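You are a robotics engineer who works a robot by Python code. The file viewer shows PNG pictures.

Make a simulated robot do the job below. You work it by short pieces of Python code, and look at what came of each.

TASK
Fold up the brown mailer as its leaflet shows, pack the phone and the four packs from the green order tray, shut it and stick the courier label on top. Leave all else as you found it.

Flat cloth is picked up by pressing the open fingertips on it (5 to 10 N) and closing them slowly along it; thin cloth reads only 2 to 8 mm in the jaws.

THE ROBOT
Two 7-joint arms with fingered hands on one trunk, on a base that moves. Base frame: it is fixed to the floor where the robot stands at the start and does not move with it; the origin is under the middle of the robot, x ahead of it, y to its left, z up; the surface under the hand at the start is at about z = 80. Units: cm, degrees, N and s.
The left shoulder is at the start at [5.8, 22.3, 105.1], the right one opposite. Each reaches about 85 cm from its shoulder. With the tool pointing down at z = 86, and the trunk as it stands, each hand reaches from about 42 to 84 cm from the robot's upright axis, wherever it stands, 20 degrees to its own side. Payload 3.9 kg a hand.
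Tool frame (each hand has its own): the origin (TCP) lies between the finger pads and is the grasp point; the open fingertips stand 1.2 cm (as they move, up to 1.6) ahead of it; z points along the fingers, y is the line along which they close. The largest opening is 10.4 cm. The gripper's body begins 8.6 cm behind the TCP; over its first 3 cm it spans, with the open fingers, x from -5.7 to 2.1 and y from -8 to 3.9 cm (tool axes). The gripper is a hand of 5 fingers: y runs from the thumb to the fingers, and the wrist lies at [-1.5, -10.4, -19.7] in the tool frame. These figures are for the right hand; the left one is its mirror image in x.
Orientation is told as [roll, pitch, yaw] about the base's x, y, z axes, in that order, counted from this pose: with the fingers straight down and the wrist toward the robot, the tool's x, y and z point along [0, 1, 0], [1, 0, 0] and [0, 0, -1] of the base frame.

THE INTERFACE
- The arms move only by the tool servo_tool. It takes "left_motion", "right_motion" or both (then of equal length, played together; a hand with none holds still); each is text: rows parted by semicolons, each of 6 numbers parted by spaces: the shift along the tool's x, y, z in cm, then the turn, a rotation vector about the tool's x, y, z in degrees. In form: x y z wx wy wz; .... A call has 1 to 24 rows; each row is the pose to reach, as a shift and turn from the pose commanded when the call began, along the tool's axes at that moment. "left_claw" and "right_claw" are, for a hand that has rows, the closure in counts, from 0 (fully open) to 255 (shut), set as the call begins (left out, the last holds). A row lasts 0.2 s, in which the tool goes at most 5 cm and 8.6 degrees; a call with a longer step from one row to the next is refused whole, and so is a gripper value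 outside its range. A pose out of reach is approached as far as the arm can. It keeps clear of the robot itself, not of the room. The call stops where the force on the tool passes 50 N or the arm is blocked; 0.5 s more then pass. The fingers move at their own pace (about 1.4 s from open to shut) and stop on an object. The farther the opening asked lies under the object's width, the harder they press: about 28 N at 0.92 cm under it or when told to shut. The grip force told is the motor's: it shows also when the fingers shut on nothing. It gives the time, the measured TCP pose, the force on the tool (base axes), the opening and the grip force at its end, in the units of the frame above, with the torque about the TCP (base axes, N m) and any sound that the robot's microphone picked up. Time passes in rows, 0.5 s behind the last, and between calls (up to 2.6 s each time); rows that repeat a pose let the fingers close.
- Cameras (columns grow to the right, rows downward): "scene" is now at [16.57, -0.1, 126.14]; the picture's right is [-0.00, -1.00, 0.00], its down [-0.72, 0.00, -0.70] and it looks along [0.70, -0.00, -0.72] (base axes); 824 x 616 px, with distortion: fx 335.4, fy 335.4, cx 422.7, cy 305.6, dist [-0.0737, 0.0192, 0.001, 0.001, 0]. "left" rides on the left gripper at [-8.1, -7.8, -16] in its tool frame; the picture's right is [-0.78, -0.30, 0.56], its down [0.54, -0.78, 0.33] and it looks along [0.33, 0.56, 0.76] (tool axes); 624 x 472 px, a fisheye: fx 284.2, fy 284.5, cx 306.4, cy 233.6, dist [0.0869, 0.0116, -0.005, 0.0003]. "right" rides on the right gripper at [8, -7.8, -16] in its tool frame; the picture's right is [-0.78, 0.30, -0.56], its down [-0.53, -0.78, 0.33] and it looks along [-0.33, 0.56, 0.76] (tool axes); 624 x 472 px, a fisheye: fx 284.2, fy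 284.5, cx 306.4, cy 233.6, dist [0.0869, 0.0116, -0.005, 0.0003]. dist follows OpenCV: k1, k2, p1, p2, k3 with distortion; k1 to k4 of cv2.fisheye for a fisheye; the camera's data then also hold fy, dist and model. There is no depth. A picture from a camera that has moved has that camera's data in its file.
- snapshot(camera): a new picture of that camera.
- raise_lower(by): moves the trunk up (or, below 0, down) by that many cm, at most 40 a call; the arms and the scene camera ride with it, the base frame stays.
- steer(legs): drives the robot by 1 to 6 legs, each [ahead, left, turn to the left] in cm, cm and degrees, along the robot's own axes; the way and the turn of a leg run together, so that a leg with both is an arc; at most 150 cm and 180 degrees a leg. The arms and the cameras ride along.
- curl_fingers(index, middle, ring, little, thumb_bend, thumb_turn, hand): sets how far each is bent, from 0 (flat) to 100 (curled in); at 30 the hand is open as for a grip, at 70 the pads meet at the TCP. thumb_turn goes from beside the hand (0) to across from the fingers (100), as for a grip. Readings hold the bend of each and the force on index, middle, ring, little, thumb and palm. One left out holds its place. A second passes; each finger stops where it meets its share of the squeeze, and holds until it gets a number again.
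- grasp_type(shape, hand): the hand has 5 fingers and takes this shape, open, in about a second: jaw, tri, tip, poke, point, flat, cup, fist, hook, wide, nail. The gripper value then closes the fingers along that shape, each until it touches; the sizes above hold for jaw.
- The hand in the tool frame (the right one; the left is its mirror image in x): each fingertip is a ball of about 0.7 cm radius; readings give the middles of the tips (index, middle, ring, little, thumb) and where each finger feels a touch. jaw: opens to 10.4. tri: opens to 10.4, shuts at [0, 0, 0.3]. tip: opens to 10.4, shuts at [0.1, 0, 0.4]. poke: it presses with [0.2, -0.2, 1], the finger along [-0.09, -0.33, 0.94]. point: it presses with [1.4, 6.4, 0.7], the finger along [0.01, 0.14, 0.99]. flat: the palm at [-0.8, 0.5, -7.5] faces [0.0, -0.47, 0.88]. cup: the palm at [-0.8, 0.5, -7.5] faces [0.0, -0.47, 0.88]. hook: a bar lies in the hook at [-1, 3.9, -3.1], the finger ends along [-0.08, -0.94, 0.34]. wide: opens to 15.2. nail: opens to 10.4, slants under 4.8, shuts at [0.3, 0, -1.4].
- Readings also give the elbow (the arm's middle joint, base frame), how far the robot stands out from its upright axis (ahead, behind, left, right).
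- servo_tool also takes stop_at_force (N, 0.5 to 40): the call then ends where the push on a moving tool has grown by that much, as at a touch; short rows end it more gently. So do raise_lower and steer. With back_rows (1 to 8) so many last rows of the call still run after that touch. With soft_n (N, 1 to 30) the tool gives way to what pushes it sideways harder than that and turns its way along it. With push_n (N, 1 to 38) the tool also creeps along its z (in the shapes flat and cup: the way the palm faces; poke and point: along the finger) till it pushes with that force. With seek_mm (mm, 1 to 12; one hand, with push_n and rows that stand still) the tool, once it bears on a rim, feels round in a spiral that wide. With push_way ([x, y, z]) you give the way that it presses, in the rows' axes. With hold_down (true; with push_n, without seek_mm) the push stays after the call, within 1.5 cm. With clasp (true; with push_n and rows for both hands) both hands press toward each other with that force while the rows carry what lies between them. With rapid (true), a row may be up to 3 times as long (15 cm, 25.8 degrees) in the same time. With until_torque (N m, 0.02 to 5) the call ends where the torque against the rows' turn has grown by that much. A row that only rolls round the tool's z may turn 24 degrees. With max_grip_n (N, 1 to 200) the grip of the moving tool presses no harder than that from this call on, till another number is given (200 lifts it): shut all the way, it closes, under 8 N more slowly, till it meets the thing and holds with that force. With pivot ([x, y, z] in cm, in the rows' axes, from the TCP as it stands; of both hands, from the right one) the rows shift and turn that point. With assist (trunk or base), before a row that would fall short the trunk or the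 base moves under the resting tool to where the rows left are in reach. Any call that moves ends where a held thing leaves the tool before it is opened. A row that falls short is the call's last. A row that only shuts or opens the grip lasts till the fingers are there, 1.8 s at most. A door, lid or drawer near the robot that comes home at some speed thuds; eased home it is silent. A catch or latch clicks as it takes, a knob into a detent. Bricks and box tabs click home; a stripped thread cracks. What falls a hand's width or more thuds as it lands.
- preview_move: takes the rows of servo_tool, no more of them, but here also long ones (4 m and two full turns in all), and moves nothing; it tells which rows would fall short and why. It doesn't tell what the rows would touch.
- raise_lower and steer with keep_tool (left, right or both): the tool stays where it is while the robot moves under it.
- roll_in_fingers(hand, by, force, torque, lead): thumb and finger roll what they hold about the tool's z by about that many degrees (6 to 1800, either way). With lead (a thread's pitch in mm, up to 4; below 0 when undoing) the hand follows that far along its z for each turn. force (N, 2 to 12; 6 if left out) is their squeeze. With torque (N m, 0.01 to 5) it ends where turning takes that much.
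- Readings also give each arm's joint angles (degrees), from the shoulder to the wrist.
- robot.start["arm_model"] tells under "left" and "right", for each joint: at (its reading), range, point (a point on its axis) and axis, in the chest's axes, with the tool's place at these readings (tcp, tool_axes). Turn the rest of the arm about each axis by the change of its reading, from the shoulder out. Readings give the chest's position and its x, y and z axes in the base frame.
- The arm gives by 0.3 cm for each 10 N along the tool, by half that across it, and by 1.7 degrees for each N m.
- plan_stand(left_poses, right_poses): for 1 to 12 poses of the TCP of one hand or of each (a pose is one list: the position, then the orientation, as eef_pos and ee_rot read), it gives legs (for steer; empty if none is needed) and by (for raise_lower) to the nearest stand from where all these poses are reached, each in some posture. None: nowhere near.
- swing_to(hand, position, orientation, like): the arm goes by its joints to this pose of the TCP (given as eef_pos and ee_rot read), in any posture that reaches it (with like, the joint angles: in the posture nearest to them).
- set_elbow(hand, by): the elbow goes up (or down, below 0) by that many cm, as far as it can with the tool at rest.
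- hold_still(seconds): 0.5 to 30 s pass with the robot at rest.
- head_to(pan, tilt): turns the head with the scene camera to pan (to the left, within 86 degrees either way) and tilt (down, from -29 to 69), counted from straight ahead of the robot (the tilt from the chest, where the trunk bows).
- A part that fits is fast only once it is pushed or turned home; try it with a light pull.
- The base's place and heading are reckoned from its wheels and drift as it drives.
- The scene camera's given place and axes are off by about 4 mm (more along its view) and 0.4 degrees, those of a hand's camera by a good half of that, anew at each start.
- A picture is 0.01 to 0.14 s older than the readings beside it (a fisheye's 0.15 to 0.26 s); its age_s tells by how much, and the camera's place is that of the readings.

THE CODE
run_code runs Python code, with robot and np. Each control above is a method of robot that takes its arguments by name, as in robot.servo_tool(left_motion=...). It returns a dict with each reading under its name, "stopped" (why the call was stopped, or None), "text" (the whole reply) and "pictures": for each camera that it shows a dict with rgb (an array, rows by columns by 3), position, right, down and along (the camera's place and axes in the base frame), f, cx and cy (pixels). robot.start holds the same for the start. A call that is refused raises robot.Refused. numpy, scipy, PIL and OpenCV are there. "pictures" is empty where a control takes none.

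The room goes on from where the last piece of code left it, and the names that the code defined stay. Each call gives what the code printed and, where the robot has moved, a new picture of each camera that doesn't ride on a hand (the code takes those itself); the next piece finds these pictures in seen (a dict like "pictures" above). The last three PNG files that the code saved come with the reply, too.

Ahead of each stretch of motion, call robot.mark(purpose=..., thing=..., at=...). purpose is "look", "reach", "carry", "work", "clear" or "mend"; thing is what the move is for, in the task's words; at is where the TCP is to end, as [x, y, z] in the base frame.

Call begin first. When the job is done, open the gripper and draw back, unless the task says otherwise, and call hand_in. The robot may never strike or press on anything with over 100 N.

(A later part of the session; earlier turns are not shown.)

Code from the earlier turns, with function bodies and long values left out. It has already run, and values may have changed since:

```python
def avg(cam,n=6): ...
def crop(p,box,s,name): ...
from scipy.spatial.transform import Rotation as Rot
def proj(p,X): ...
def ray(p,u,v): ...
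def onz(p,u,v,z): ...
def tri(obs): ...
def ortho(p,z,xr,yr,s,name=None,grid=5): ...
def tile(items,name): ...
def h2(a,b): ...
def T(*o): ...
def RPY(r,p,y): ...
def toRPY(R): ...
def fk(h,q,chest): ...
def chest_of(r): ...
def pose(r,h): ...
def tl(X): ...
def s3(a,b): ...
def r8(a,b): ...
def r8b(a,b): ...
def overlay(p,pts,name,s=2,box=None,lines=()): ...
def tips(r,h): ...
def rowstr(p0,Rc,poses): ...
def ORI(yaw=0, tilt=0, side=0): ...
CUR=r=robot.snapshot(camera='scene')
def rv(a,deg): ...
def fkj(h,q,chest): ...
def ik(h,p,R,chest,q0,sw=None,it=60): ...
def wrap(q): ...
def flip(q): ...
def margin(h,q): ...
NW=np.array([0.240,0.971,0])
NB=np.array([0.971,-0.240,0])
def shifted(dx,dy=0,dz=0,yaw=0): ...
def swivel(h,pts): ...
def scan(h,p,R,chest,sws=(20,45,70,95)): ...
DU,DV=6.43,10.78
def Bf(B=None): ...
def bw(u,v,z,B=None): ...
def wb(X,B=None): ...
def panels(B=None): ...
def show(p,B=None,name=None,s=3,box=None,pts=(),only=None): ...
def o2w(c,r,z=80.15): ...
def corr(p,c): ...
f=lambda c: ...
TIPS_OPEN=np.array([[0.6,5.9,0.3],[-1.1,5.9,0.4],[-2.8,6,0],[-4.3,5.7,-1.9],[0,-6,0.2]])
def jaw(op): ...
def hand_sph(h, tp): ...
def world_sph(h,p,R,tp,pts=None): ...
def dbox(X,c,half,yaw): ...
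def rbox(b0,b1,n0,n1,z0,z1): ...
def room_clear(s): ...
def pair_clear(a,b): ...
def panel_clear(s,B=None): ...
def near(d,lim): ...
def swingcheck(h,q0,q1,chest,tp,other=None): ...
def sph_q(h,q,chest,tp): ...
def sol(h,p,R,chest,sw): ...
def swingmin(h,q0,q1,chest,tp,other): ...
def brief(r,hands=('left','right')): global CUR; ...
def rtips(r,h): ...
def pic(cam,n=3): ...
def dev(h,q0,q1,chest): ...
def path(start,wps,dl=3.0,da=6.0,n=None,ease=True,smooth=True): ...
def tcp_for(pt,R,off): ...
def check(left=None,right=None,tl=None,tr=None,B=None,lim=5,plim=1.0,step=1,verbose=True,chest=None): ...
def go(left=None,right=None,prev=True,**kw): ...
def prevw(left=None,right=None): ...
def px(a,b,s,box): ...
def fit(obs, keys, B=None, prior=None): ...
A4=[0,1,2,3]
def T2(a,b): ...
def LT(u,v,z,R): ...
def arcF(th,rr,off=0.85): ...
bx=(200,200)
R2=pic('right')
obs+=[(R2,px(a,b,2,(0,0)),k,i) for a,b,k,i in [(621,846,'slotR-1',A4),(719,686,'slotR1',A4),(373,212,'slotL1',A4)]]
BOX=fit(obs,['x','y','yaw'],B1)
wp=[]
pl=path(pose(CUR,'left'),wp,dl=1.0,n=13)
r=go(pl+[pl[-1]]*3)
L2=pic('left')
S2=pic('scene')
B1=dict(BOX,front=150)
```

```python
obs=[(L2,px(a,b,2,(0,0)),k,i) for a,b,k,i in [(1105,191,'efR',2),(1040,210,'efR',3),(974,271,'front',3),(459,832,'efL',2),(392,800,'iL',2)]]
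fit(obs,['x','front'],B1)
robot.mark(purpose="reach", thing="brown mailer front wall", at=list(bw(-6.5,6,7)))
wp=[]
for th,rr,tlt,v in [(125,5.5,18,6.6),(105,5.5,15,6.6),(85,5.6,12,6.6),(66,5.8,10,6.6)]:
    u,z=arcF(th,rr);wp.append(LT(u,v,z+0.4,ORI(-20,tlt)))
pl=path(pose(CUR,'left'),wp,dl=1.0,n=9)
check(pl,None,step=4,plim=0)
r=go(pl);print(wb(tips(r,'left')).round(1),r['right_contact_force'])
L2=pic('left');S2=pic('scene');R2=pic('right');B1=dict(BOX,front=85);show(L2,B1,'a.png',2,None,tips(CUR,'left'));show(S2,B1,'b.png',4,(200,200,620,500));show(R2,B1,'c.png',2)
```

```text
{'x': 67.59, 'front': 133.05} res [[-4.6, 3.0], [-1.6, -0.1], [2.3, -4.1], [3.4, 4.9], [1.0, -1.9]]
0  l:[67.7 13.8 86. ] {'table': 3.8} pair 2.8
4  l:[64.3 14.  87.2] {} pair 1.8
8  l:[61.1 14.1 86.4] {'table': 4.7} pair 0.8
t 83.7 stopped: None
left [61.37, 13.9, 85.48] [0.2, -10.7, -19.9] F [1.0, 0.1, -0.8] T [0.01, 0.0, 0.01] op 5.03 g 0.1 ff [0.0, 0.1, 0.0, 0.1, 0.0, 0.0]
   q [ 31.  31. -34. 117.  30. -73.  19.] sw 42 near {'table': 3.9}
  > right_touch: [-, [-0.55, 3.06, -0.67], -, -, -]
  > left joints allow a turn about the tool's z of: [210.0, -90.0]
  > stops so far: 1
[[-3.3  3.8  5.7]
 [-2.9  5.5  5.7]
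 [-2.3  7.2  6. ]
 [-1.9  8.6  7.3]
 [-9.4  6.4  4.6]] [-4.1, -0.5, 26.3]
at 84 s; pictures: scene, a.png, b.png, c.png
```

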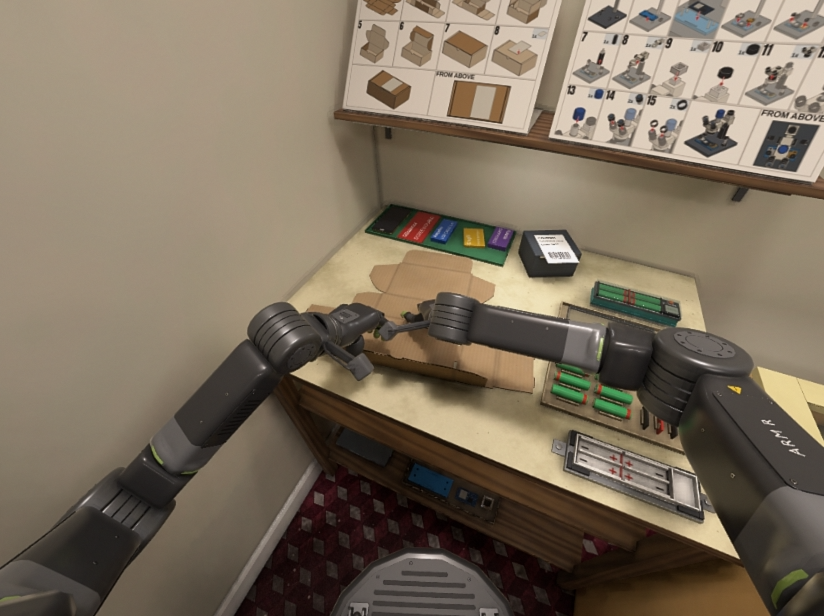

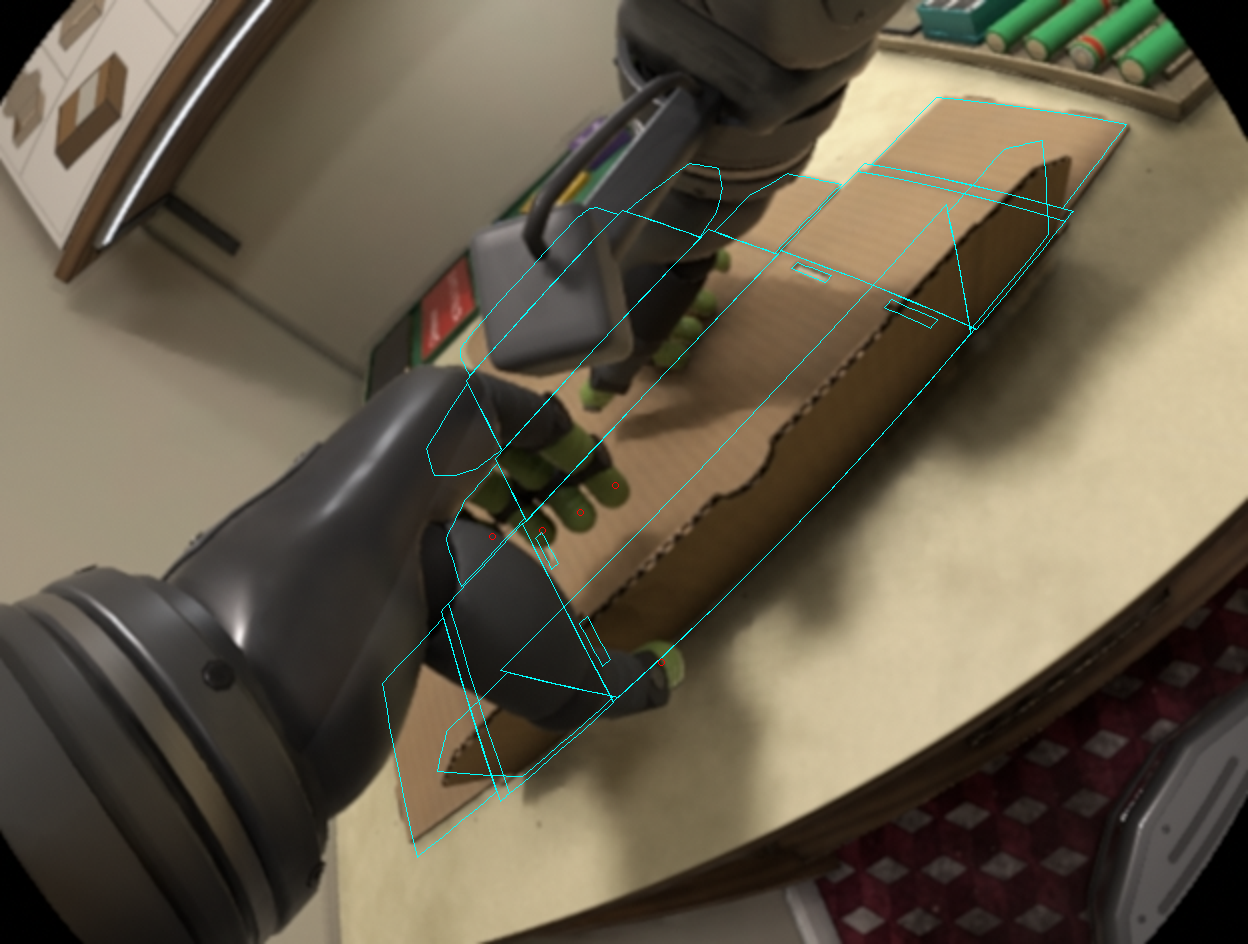

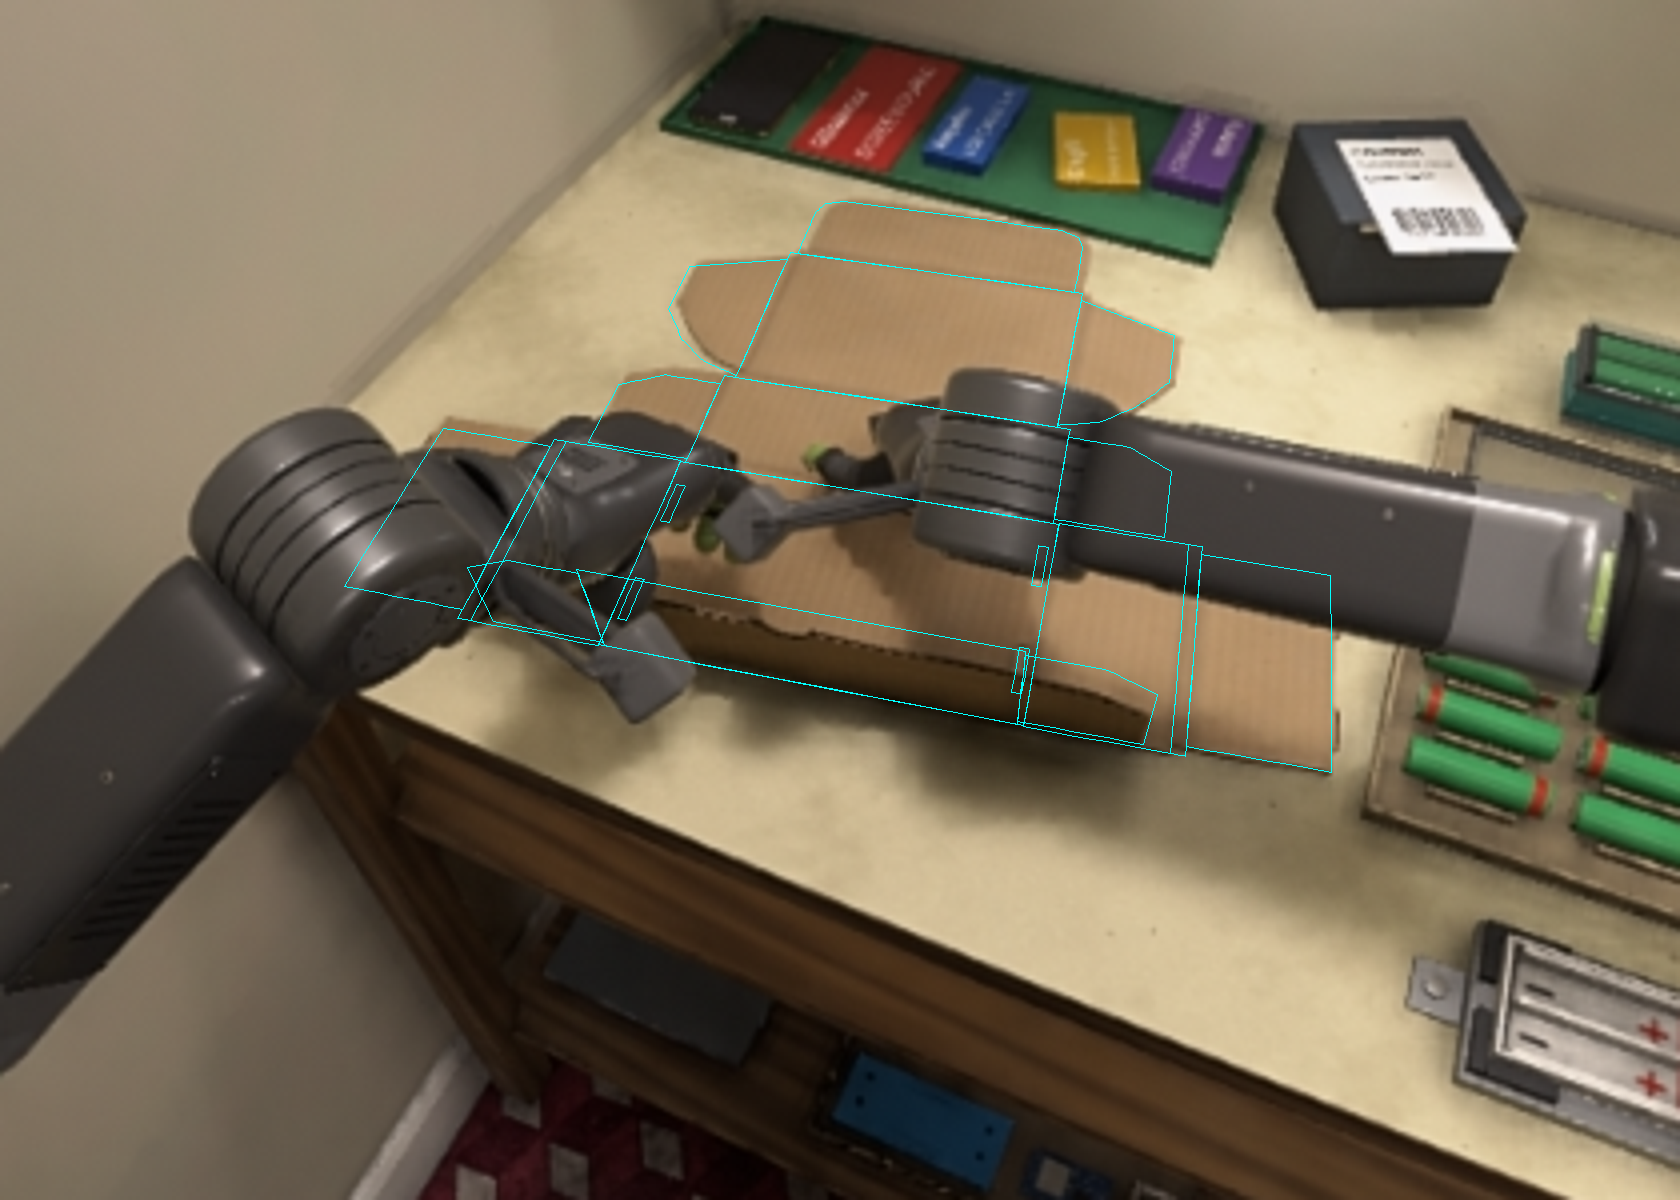

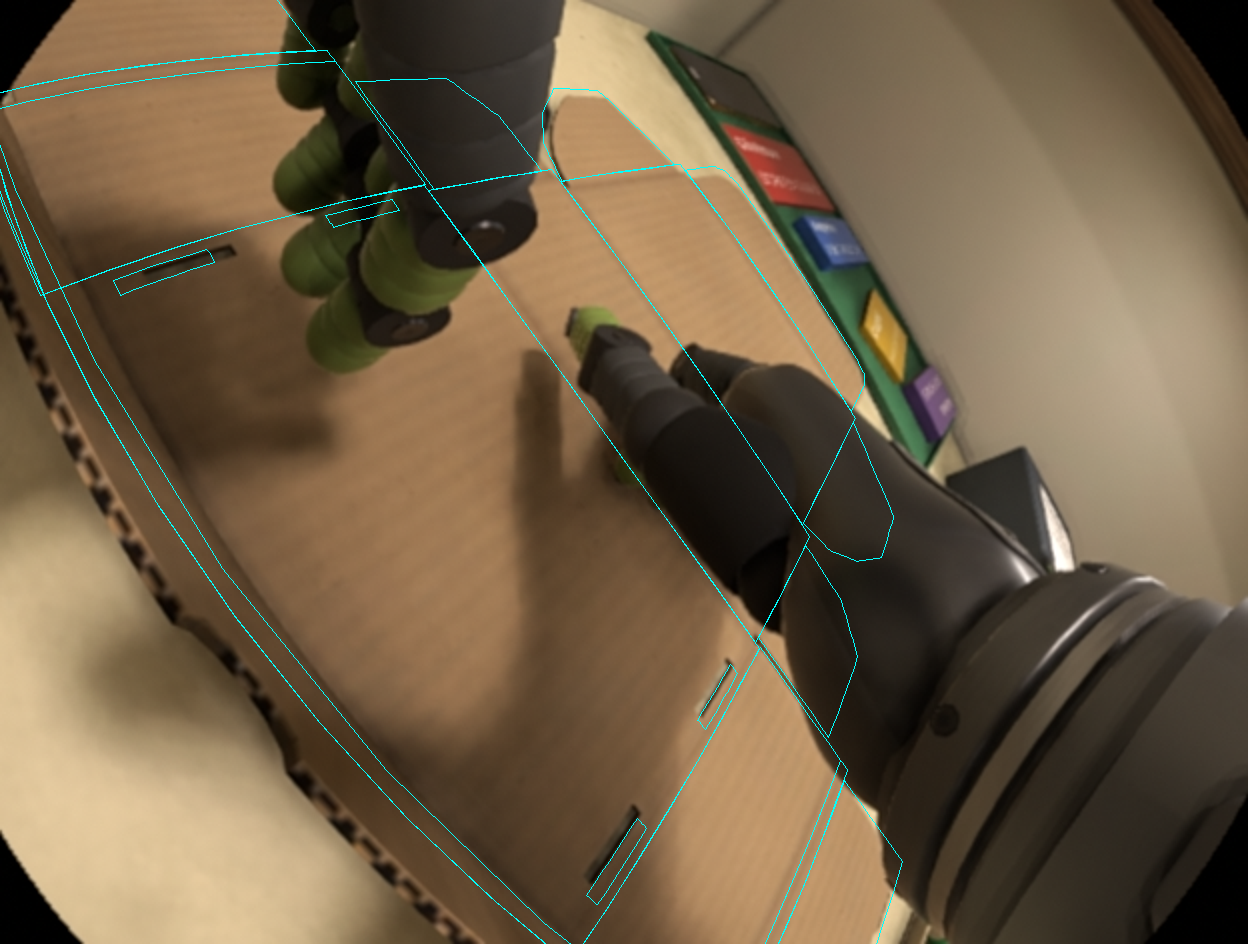

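```python
obs=[(L2,px(a,b,2,(0,0)),k,i) for a,b,k,i in [(1071,157,'efR',2),(1035,168,'efR',3),(443,784,'efL',2),(411,843,'iL',3),(1129,124,'iR',3),(938,97,'iR',2)]]
obs+=[(S2,px(a,b,4,bx),k,i) for a,b,k,i in [(697,262,'wingL',4),(1179,340,'wingR',4),(1332,772,'iR',3),(447,417,'iL',2),(1155,718,'efR',2)]]
obs+=[(R2,px(a,b,2,(0,0)),k,i) for a,b,k,i in [(614,845,'slotR-1',A4),(716,688,'slotR1',A4),(190,263,'slotL-1',A4)]]
BOX=fit(obs,['x','y','yaw','front'],B1)
print(wb(tips(CUR,'left')).round(1),Bf()[0]@NB,Bf()[0]@NW)
```

```text
{'x': 67.88, 'y': 8.27, 'yaw': -3.93, 'front': 71.05} res [[-2.0, -0.5], [1.3, 0.6], [-1.0, 0.4], [0.0, -0.6], [-1.5, 1.6], [-0.2, 0.3], [0.6, -0.5], [0.5, -1.2], [-1.3, 0.2], [1.0, -0.1], [-1.6, -0.0], [2.7, 2.6], [2.7, 1.1], [-2.0, -2.3]]
[[ -3.8   3.7   5.7]
 [ -3.5   5.4   5.7]
 [ -3.    7.    6. ]
 [ -2.6   8.4   7.3]
 [-10.    6.1   4.6]] 63.92668 24.321369999999998
at 84 s; pictures: none, as the robot has not moved
```

```python
def cmdpose(h):
    p,R=pose(CUR,h);F=np.array(CUR.get(h+'_mean force',CUR[h+'_contact_force']),float);T_=np.array(CUR[h+'_wrist_torque'],float)
    if np.linalg.norm(F)<2.5: return p,R
    return p-F*[.028,.028,.052],Rot.from_rotvec(-1.7*T_,degrees=True).as_matrix()@R
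def go(left=None,right=None,prev=True,keep=False,**kw):
    a={};base=(lambda h:pose(CUR,h)) if keep else cmdpose
    if left and right:
        n=max(len(left),len(right));left=left+[left[-1]]*(n-len(left));right=right+[right[-1]]*(n-len(right))
    if left: a['left_motion']=rowstr(*base('left'),left)
    if right: a['right_motion']=rowstr(*base('right'),right)
    if prev:
        t=robot.preview_move(**a)['text']
        if 'short' in t: print('PREVIEW',t);raise RuntimeError('falls short')
    r=robot.servo_tool(**a,**kw);brief(r,[h for h,s in(('left',left),('right',right)) if s]);return r
def brief(r,hands=('left','right')):
    global CUR
    CUR=r
    print('t',r['t'],'stopped:',r['stopped'])
    for h in hands:
        q=np.array(r[h+'_joint angles']);p,R,pts,_=fkj(h,q,chest_of(r))
        print(h,r[h+'_eef_pos'],r[h+'_ee_rot'],'F',r.get(h+'_mean force',r[h+'_contact_force']),'op',r[h+'_opening'],'g',r[h+'_grip_force'],'ff',r[h+'_finger forces'],'q',q.round().astype(int).tolist(),'sw',round(swivel(h,pts)),near(room_clear(world_sph(h,*pose(r,h),rtips(r,h),pts)),3))
    for ln in r['text'].split('\n'):
        if not ln.startswith(('trunk','robot x','stands','chest','head','left_','right_','t:','left joints','right joints','stop')) or 'touch' in ln: print('  >',ln)
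def wallF(rr,v,th=None):
    t=np.radians(BOX['front'] if th is None else th);return bw(-DU-rr*np.cos(t),v,0.15+rr*np.sin(t))
RL=ORI(BOX['yaw'],19);g=wallF(5.0,4.5)
pl=path(pose(CUR,'left'),[(g,RL)],n=5)
check(pl,None,step=4,plim=0.5)
robot.mark(purpose="reach", thing="brown mailer front wall", at=list(g))
```

```text
0  l:[61.2 13.8 85.4] {'table': 3.7}{} pair 0.8
4  l:[60.2 13.3 84.9] {'table': 2.8}{} pair 0.2
at 84 s; pictures: none, as the robot has not moved
```

```python
B2=dict(BOX,x=64.7,y=9.56,yaw=-8)
ROD=np.array([[0.75,9.8,-2.0],[-1.1,10.5,-2.0],[-2.9,10,-2.3],[-4.7,8.3,-3.6],[10.54,-3.53,-6.76]])
Rrod=ORI(2,22,-6)
p,R=pose(CUR,'right')
pre=tcp_for(bw(12.3,-19,9,B2),Rrod,ROD[4]);print(pre)
pr_=path((p,R),[(p+[0,-0.5,3],R),(p+[1,-8,8],ORI(14,10,-4)),(pre,Rrod)],n=14)
pl=[pose(CUR,'left')]*3+path(pose(CUR,'left'),[(g,RL)],n=7);pl+=[pl[-1]]*4
check(pl,pr_,step=2,plim=0.8)
s=world_sph('right',pre,Rrod,ROD);print(near(room_clear(s),5))
s=world_sph('right',tcp_for(bw(12.3,-19,2.6,B2),Rrod,ROD[4]),Rrod,ROD);print(near(room_clear(s),5),near(panel_clear(s,B2),3))
```

```text
[ 80.00192963 -21.96126534  85.11044015]
0  l:[61.4 13.9 85.5] {'table': 3.9}{} r:[70.5  3.4 81. ] {'table': 2.0}{} pair 1.5
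2  l:[61.4 13.9 85.5] {'table': 3.9}{} r:[70.6  2.1 83.9] {}{} pair 3.7
4  l:[61.1 13.8 85.3] {'table': 3.6}{} r:[71.2 -2.4 87. ] {}{} pair 7.3
6  l:[60.6 13.5 85.1] {'table': 3.2}{} r:[72.3 -7.7 87.4] {}{} pair 9.9
8  l:[60.3 13.4 84.9] {'table': 2.9}{} r:[ 74.5 -12.9  87.1] {}{} pair 13.3
10  l:[60.2 13.3 84.9] {'table': 2.8}{} r:[ 76.9 -17.3  86.5] {}{} pair 17.1
12  l:[60.2 13.3 84.9] {'table': 2.8}{} r:[ 79.  -20.6  85.6] {'batt': 4.2}{} pair 20.4
13  l:[60.2 13.3 84.9] {'table': 2.8}{} r:[ 80.  -22.   85.1] {'batt': 3.8}{} pair 21.9
{}
{'table': 1.8, 'batt': 1.6} {'ebR': (2.7, 28)}
at 84 s; pictures: none, as the robot has not moved
```

```python
r=go(pl,pr_)
robot.mark(purpose="work", thing="brown mailer front wall", at=list(g))
r=go([(g,RL)],left_claw=255,max_grip_n=24);print(r['left_fingertips'])
robot.mark(purpose="reach", thing="brown mailer back wall", at=list(pre))
r=robot.curl_fingers(index=0,middle=0,ring=0,little=0,thumb_bend=30,thumb_turn=12,hand='right');brief(r);print(r['right_fingertips'],r['right_bend'])
L2=pic('left');S2=pic('scene');R2=pic('right');show(L2,BOX,'a.png',2,None,tips(CUR,'left'));show(S2,BOX,'b.png',4,(200,200,620,500));show(R2,BOX,'c.png',2)
```

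```text
t 87.5 stopped: None
left [60.03, 13.51, 84.89] [-0.3, -18.8, -4.2] F [0.6, -0.5, 0.9] op 5.03 g 0.0 ff [0.1, 0.0, 0.0, 0.1, 0.0, 0.0] q [21, 26, -35, 125, 4, -74, 35] sw 36 {'table': 2.8}
right [79.66, -22.21, 84.76] [-6.5, -21.1, 1.8] F [-0.7, -0.9, -0.5] op 3.95 g 0.0 ff [0.1, 0.1, 0.0, 0.1, 0.1, 0.1] q [71, 49, -86, 97, 14, -60, 77] sw 88 {}
t 88.2 stopped: None
left [60.35, 13.23, 84.88] [0.3, -18.6, -3.8] F [-0.4, 0.4, -0.2] op 3.88 g 0.2 ff [0.0, 0.0, 0.0, 0.0, 0.0, 0.0] q [22, 26, -36, 125, 3, -75, 35] sw 35 {'table': 3.0}
[[-0.59, 2.48, 0.39], [1.07, 2.4, 0.38], [2.68, 2.57, 0.01], [4.32, 2.49, -1.13], [-0.04, -2.74, 0.27]]
t 89.7 stopped: None
left [60.32, 13.21, 84.91] [0.3, -18.7, -3.9] F [0.01, -0.07, 0.33] op 0.01 g 16.1 ff [0.2, 0.6, 0.5, 0.0, 1.3, 0.1] q [22, 26, -36, 125, 3, -75, 35] sw 35 {}
right [79.67, -22.21, 84.76] [-6.5, -21.1, 1.9] F [-0.09, 0.17, 0.42] op 12.82 g 0.0 ff [0.1, 0.0, 0.0, 0.0, 0.0, 0.1] q [71, 49, -86, 97, 14, -60, 77] sw 88 {}
  > left_touch: [[-0.63, -0.09, 0.46], [1.1, -0.18, 0.45], [2.83, -0.12, 0.15], -, [0.02, -0.44, 0.25]]
[[0.88, 6.38, -1.26], [-0.99, 7.23, -0.76], [-2.99, 6.59, -1.25], [-4.97, 4.68, -2.58], [10.33, -3.11, -6.23]] [30.0, 23.0, 27.0, 42.0, 34.0, 13.0]
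at 90 s; pictures: scene, a.png, b.png, c.png
```

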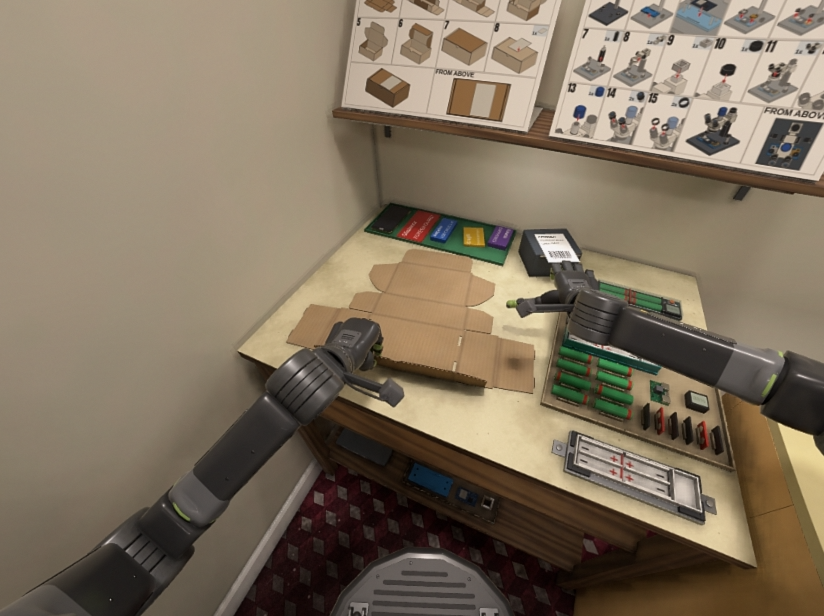

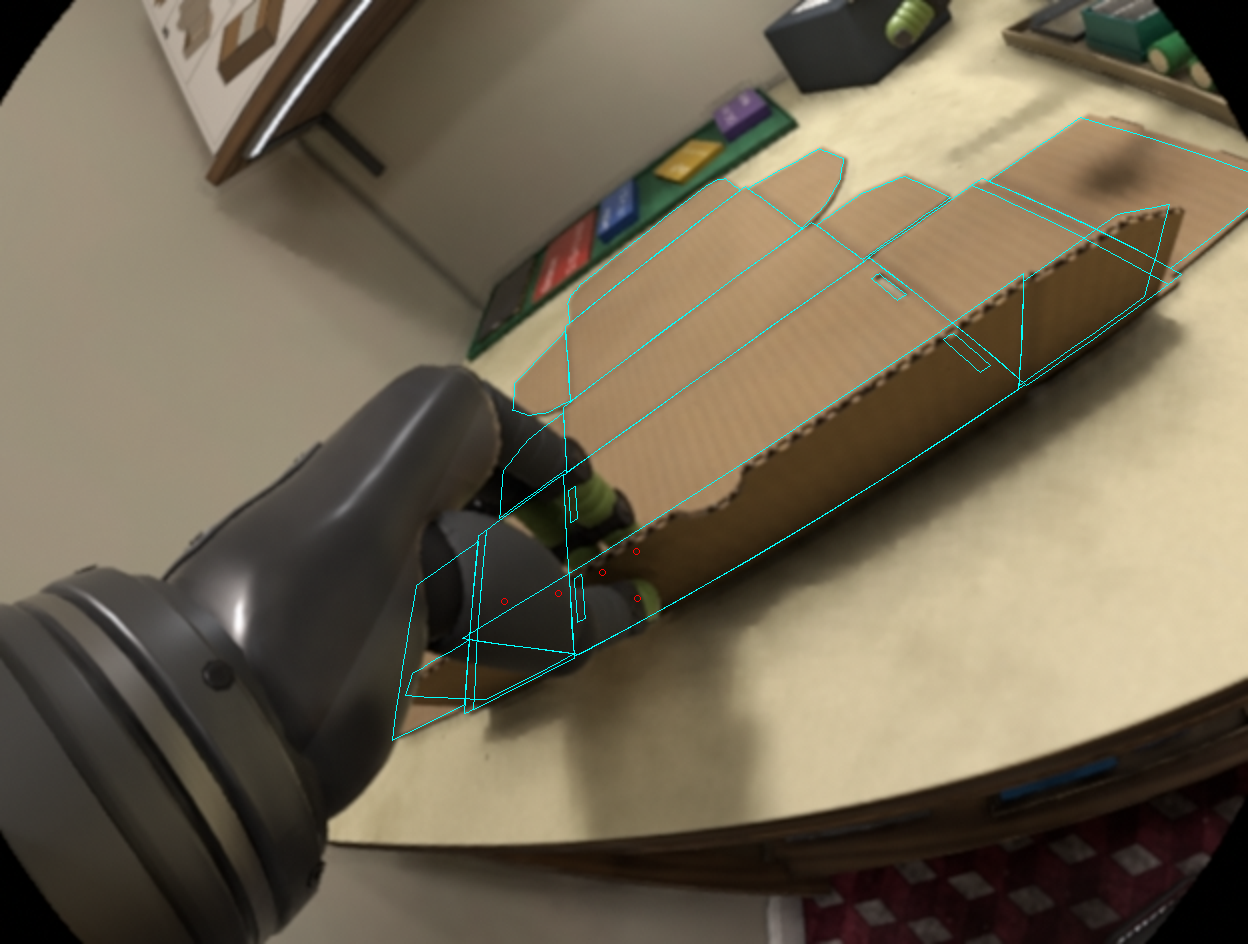

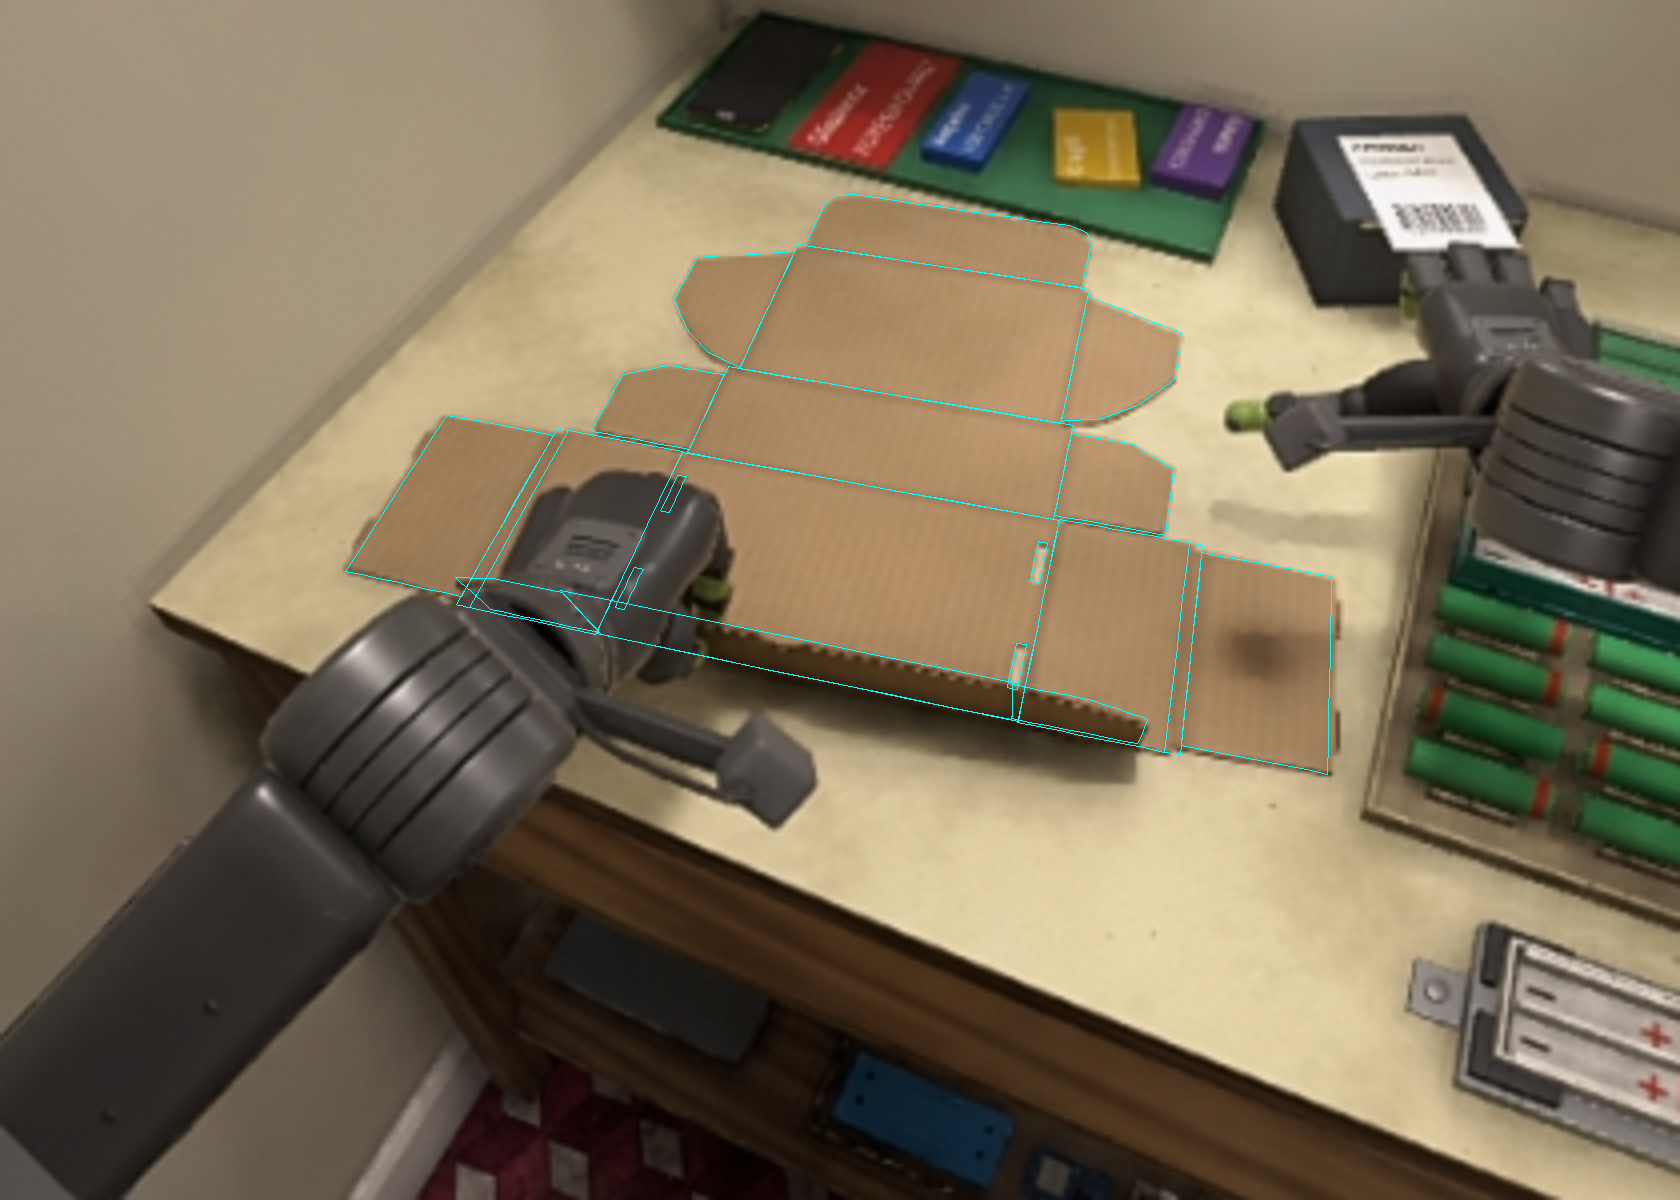

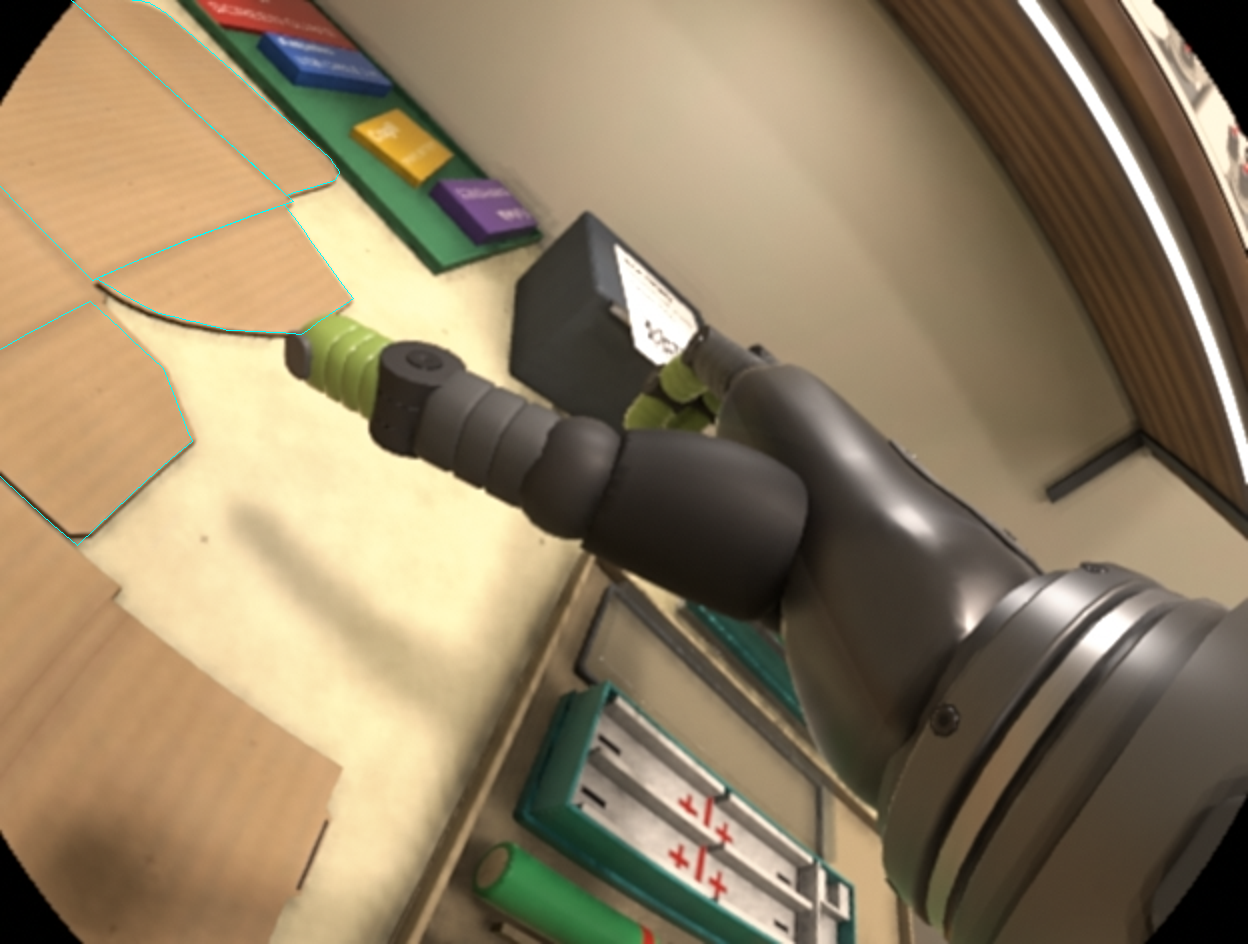

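```python
ROD[4]=[10.45,-3.4,-6.6]
def arcB(th,rr,off=0.9):
    t=np.radians(th);return DU+rr*np.cos(t)+off*np.sin(t),0.1+rr*np.sin(t)-off*np.cos(t)
def hs(h,ps,tp): return world_sph(h,ps[0],ps[1],tp)
Lhold=(bw(-8.3,3.5,1.3,B2),ORI(-8,-3));sLh=hs('left',Lhold,TIPS_OPEN)
for yr,roll in((0,-15),(0,-22),(-5,-15)):
  print('--',yr,roll)
  for th,tlt in[(18,14),(30,14),(45,15),(60,17),(75,20),(90,25),(105,30),(120,36),(135,42)]:
    u,z=arcB(th,6.1);R=ORI(-8+yr,tlt,roll);ps=(tcp_for(bw(u,-8.8,z,B2),R,ROD[4]),R);s=hs('right',ps,ROD);Bt=dict(B2,back=th)
    print(th,near(panel_clear(np.delete(s,[28,29],0),Bt),1.0),near(room_clear(s),2.5),'L',round(pair_clear(s,sLh),1),near(panel_clear(sLh,Bt),1.0) if (yr,roll)==(0,-15) else '')
```

```text
-- 0 -15
18 {'back': (-0.8, 28), 'lid': (0.4, 28), 'wingR': (0.5, 28), 'ebR': (-0.8, 28)} {'table': 0.4} L 10.8 {'base': (-0.4, 7)}
30 {'back': (-0.8, 28), 'lid': (0.2, 28), 'wingR': (0.2, 28), 'ebR': (-0.8, 28)} {'table': 1.6} L 10.5 {'base': (-0.4, 7)}
45 {'back': (-0.9, 28), 'lid': (0.0, 28), 'wingR': (-0.0, 28), 'ebR': (-0.9, 28)} {} L 9.7 {'base': (-0.4, 7)}
60 {'back': (-0.9, 28), 'lid': (-0.1, 28), 'wingR': (-0.4, 29), 'ebR': (-0.8, 28)} {} L 8.5 {'base': (-0.4, 7)}
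75 {'back': (-0.8, 28), 'lid': (-0.1, 28), 'wingR': (-0.7, 29), 'ebR': (-0.6, 28)} {} L 7.0 {'base': (-0.4, 7)}
90 {'back': (-0.7, 28), 'lid': (-0.1, 28), 'wingR': (-1.0, 30), 'ebR': (-0.4, 28)} {} L 5.4 {'base': (-0.4, 7)}
105 {'back': (-0.5, 28), 'lid': (-0.0, 28), 'wingR': (-1.1, 31), 'ebR': (-0.2, 28)} {} L 4.3 {'base': (-0.4, 7)}
120 {'back': (-0.3, 28), 'lid': (0.1, 28), 'wingR': (-0.8, 31), 'ebR': (-0.1, 28)} {} L 4.2 {'base': (-0.4, 7)}
135 {'front': (0.4, 47), 'back': (-0.2, 28), 'lid': (0.2, 28), 'wingR': (-1.1, 43), 'ebR': (0.1, 28)} {} L 5.3 {'base': (-0.4, 7), 'lid': (0.8, 42), 'flap': (-0.8, 46)}
-- 0 -22
18 {'back': (-0.6, 28), 'lid': (0.4, 28), 'wingR': (0.5, 28), 'ebR': (-0.6, 28)} {'table': 0.4} L 9.3 
30 {'back': (-0.6, 28), 'lid': (0.1, 28), 'wingR': (0.2, 28), 'ebR': (-0.6, 28)} {'table': 1.6} L 9.0 
45 {'back': (-0.7, 28), 'lid': (-0.1, 28), 'wingR': (-0.1, 28), 'ebR': (-0.7, 28)} {} L 8.1 
60 {'back': (-0.9, 28), 'lid': (-0.3, 28), 'wingR': (-0.5, 34), 'ebR': (-0.6, 28)} {} L 6.9 
75 {'back': (-1.0, 28), 'lid': (-0.3, 28), 'wingR': (-0.8, 29), 'ebR': (-0.5, 28)} {} L 5.2 
90 {'back': (-0.8, 28), 'lid': (-0.3, 28), 'wingR': (-1.1, 35), 'ebR': (-0.3, 28)} {} L 3.3 
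105 {'back': (-0.6, 28), 'lid': (-0.2, 28), 'wingR': (-1.4, 32), 'ebR': (-0.1, 28)} {} L 1.9 
120 {'back': (-0.3, 28), 'lid': (-0.1, 28), 'wingR': (-1.4, 36), 'ebR': (0.1, 28)} {} L 1.7 
135 {'front': (0.2, 47), 'back': (-0.1, 28), 'lid': (0.1, 28), 'wingR': (-2.3, 43), 'ebR': (0.2, 28)} {} L 3.0 
-- -5 -15
18 {'back': (-0.7, 28), 'lid': (0.5, 28), 'wingR': (0.6, 28), 'ebR': (-0.7, 28)} {'table': 0.4} L 9.6 
30 {'back': (-0.7, 28), 'lid': (0.3, 28), 'wingR': (0.4, 28), 'ebR': (-0.8, 28)} {'table': 1.6} L 9.3 
45 {'back': (-0.8, 28), 'lid': (0.1, 28), 'wingR': (0.1, 28), 'ebR': (-0.8, 28)} {} L 8.4 
60 {'back': (-0.9, 28), 'lid': (-0.1, 28), 'wingR': (-0.2, 28), 'ebR': (-0.8, 28)} {} L 7.2 
75 {'back': (-1.0, 28), 'lid': (-0.2, 28), 'wingR': (-0.5, 29), 'ebR': (-0.7, 28)} {} L 5.6 
90 {'back': (-0.8, 28), 'lid': (-0.2, 28), 'wingR': (-0.9, 29), 'ebR': (-0.5, 28)} {} L 3.8 
105 {'back': (-0.7, 28), 'lid': (-0.2, 28), 'wingR': (-1.2, 30), 'ebR': (-0.3, 28)} {} L 2.6 
120 {'back': (-0.5, 28), 'lid': (-0.1, 28), 'wingR': (-1.3, 31), 'ebR': (-0.1, 28)} {} L 2.5 
135 {'front': (0.4, 47), 'back': (-0.3, 28), 'lid': (0.1, 28), 'wingR': (-1.5, 43), 'ebR': (0.1, 28)} {} L 3.8
at 90 s; pictures: none, as the robot has not moved
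```

```python
pL,RL0=pose(CUR,'left');gb=wb(pL);print(gb)
Rrel=rv([0,0,1],-BOX['yaw'])@RL0
def carry(B,dz=0,roll=0):
    Rz=rv([0,0,1],B['yaw']);return bw(gb[0],gb[1],gb[2]+dz,B),Rz@rv([1,0,0],-roll)@Rrel
robot.mark(purpose="carry", thing="brown mailer", at=list(carry(B2,2.7,7)[0]))
Bm=dict(BOX,x=66.6,y=8.8,yaw=-5)
pl=path((pL,RL0),[carry(Bm,1.6,2),carry(B2,2.7,7)],n=9)
r=go(pl,max_grip_n=200);print(r['right_fingertips'],r['left_fingertips'])
L2=pic('left');S2=pic('scene');R2=pic('right');show(L2,B2,'a.png',2,None,tips(CUR,'left'));show(S2,B2,'b.png',4,(200,200,620,500));show(R2,B2,'c.png',2)
```

```text
[-7.88079896  4.41023897  4.91      ]
t 92.1 stopped: None
left [57.58, 14.94, 87.7] [-7.3, -18.7, -5.4] F [0.0, 0.3, -0.3] op 0.01 g 28.5 ff [15.0, 9.0, 2.4, 0.0, 26.1, 0.0] q [18, 33, -27, 132, 18, -71, 35] sw 40 {}
  > left_touch: [[-0.76, 0.12, 0.35], [1.3, -0.1, 0.23], [2.55, -0.28, -0.12], -, [-0.11, -0.24, 0.32]]
[[1.21, 9.71, -2.41], [-1.07, 10.61, -1.97], [-3.2, 9.71, -2.45], [-5.42, 7.58, -3.61], [10.41, -3.61, -6.32]] [[-0.67, 0.47, 0.29], [1.41, 0.35, 0.37], [2.68, 0.2, -0.04], [4.21, 0.2, -1.32], [-0.06, -0.65, 0.31]]
at 92 s; pictures: scene, a.png, b.png, c.png
```

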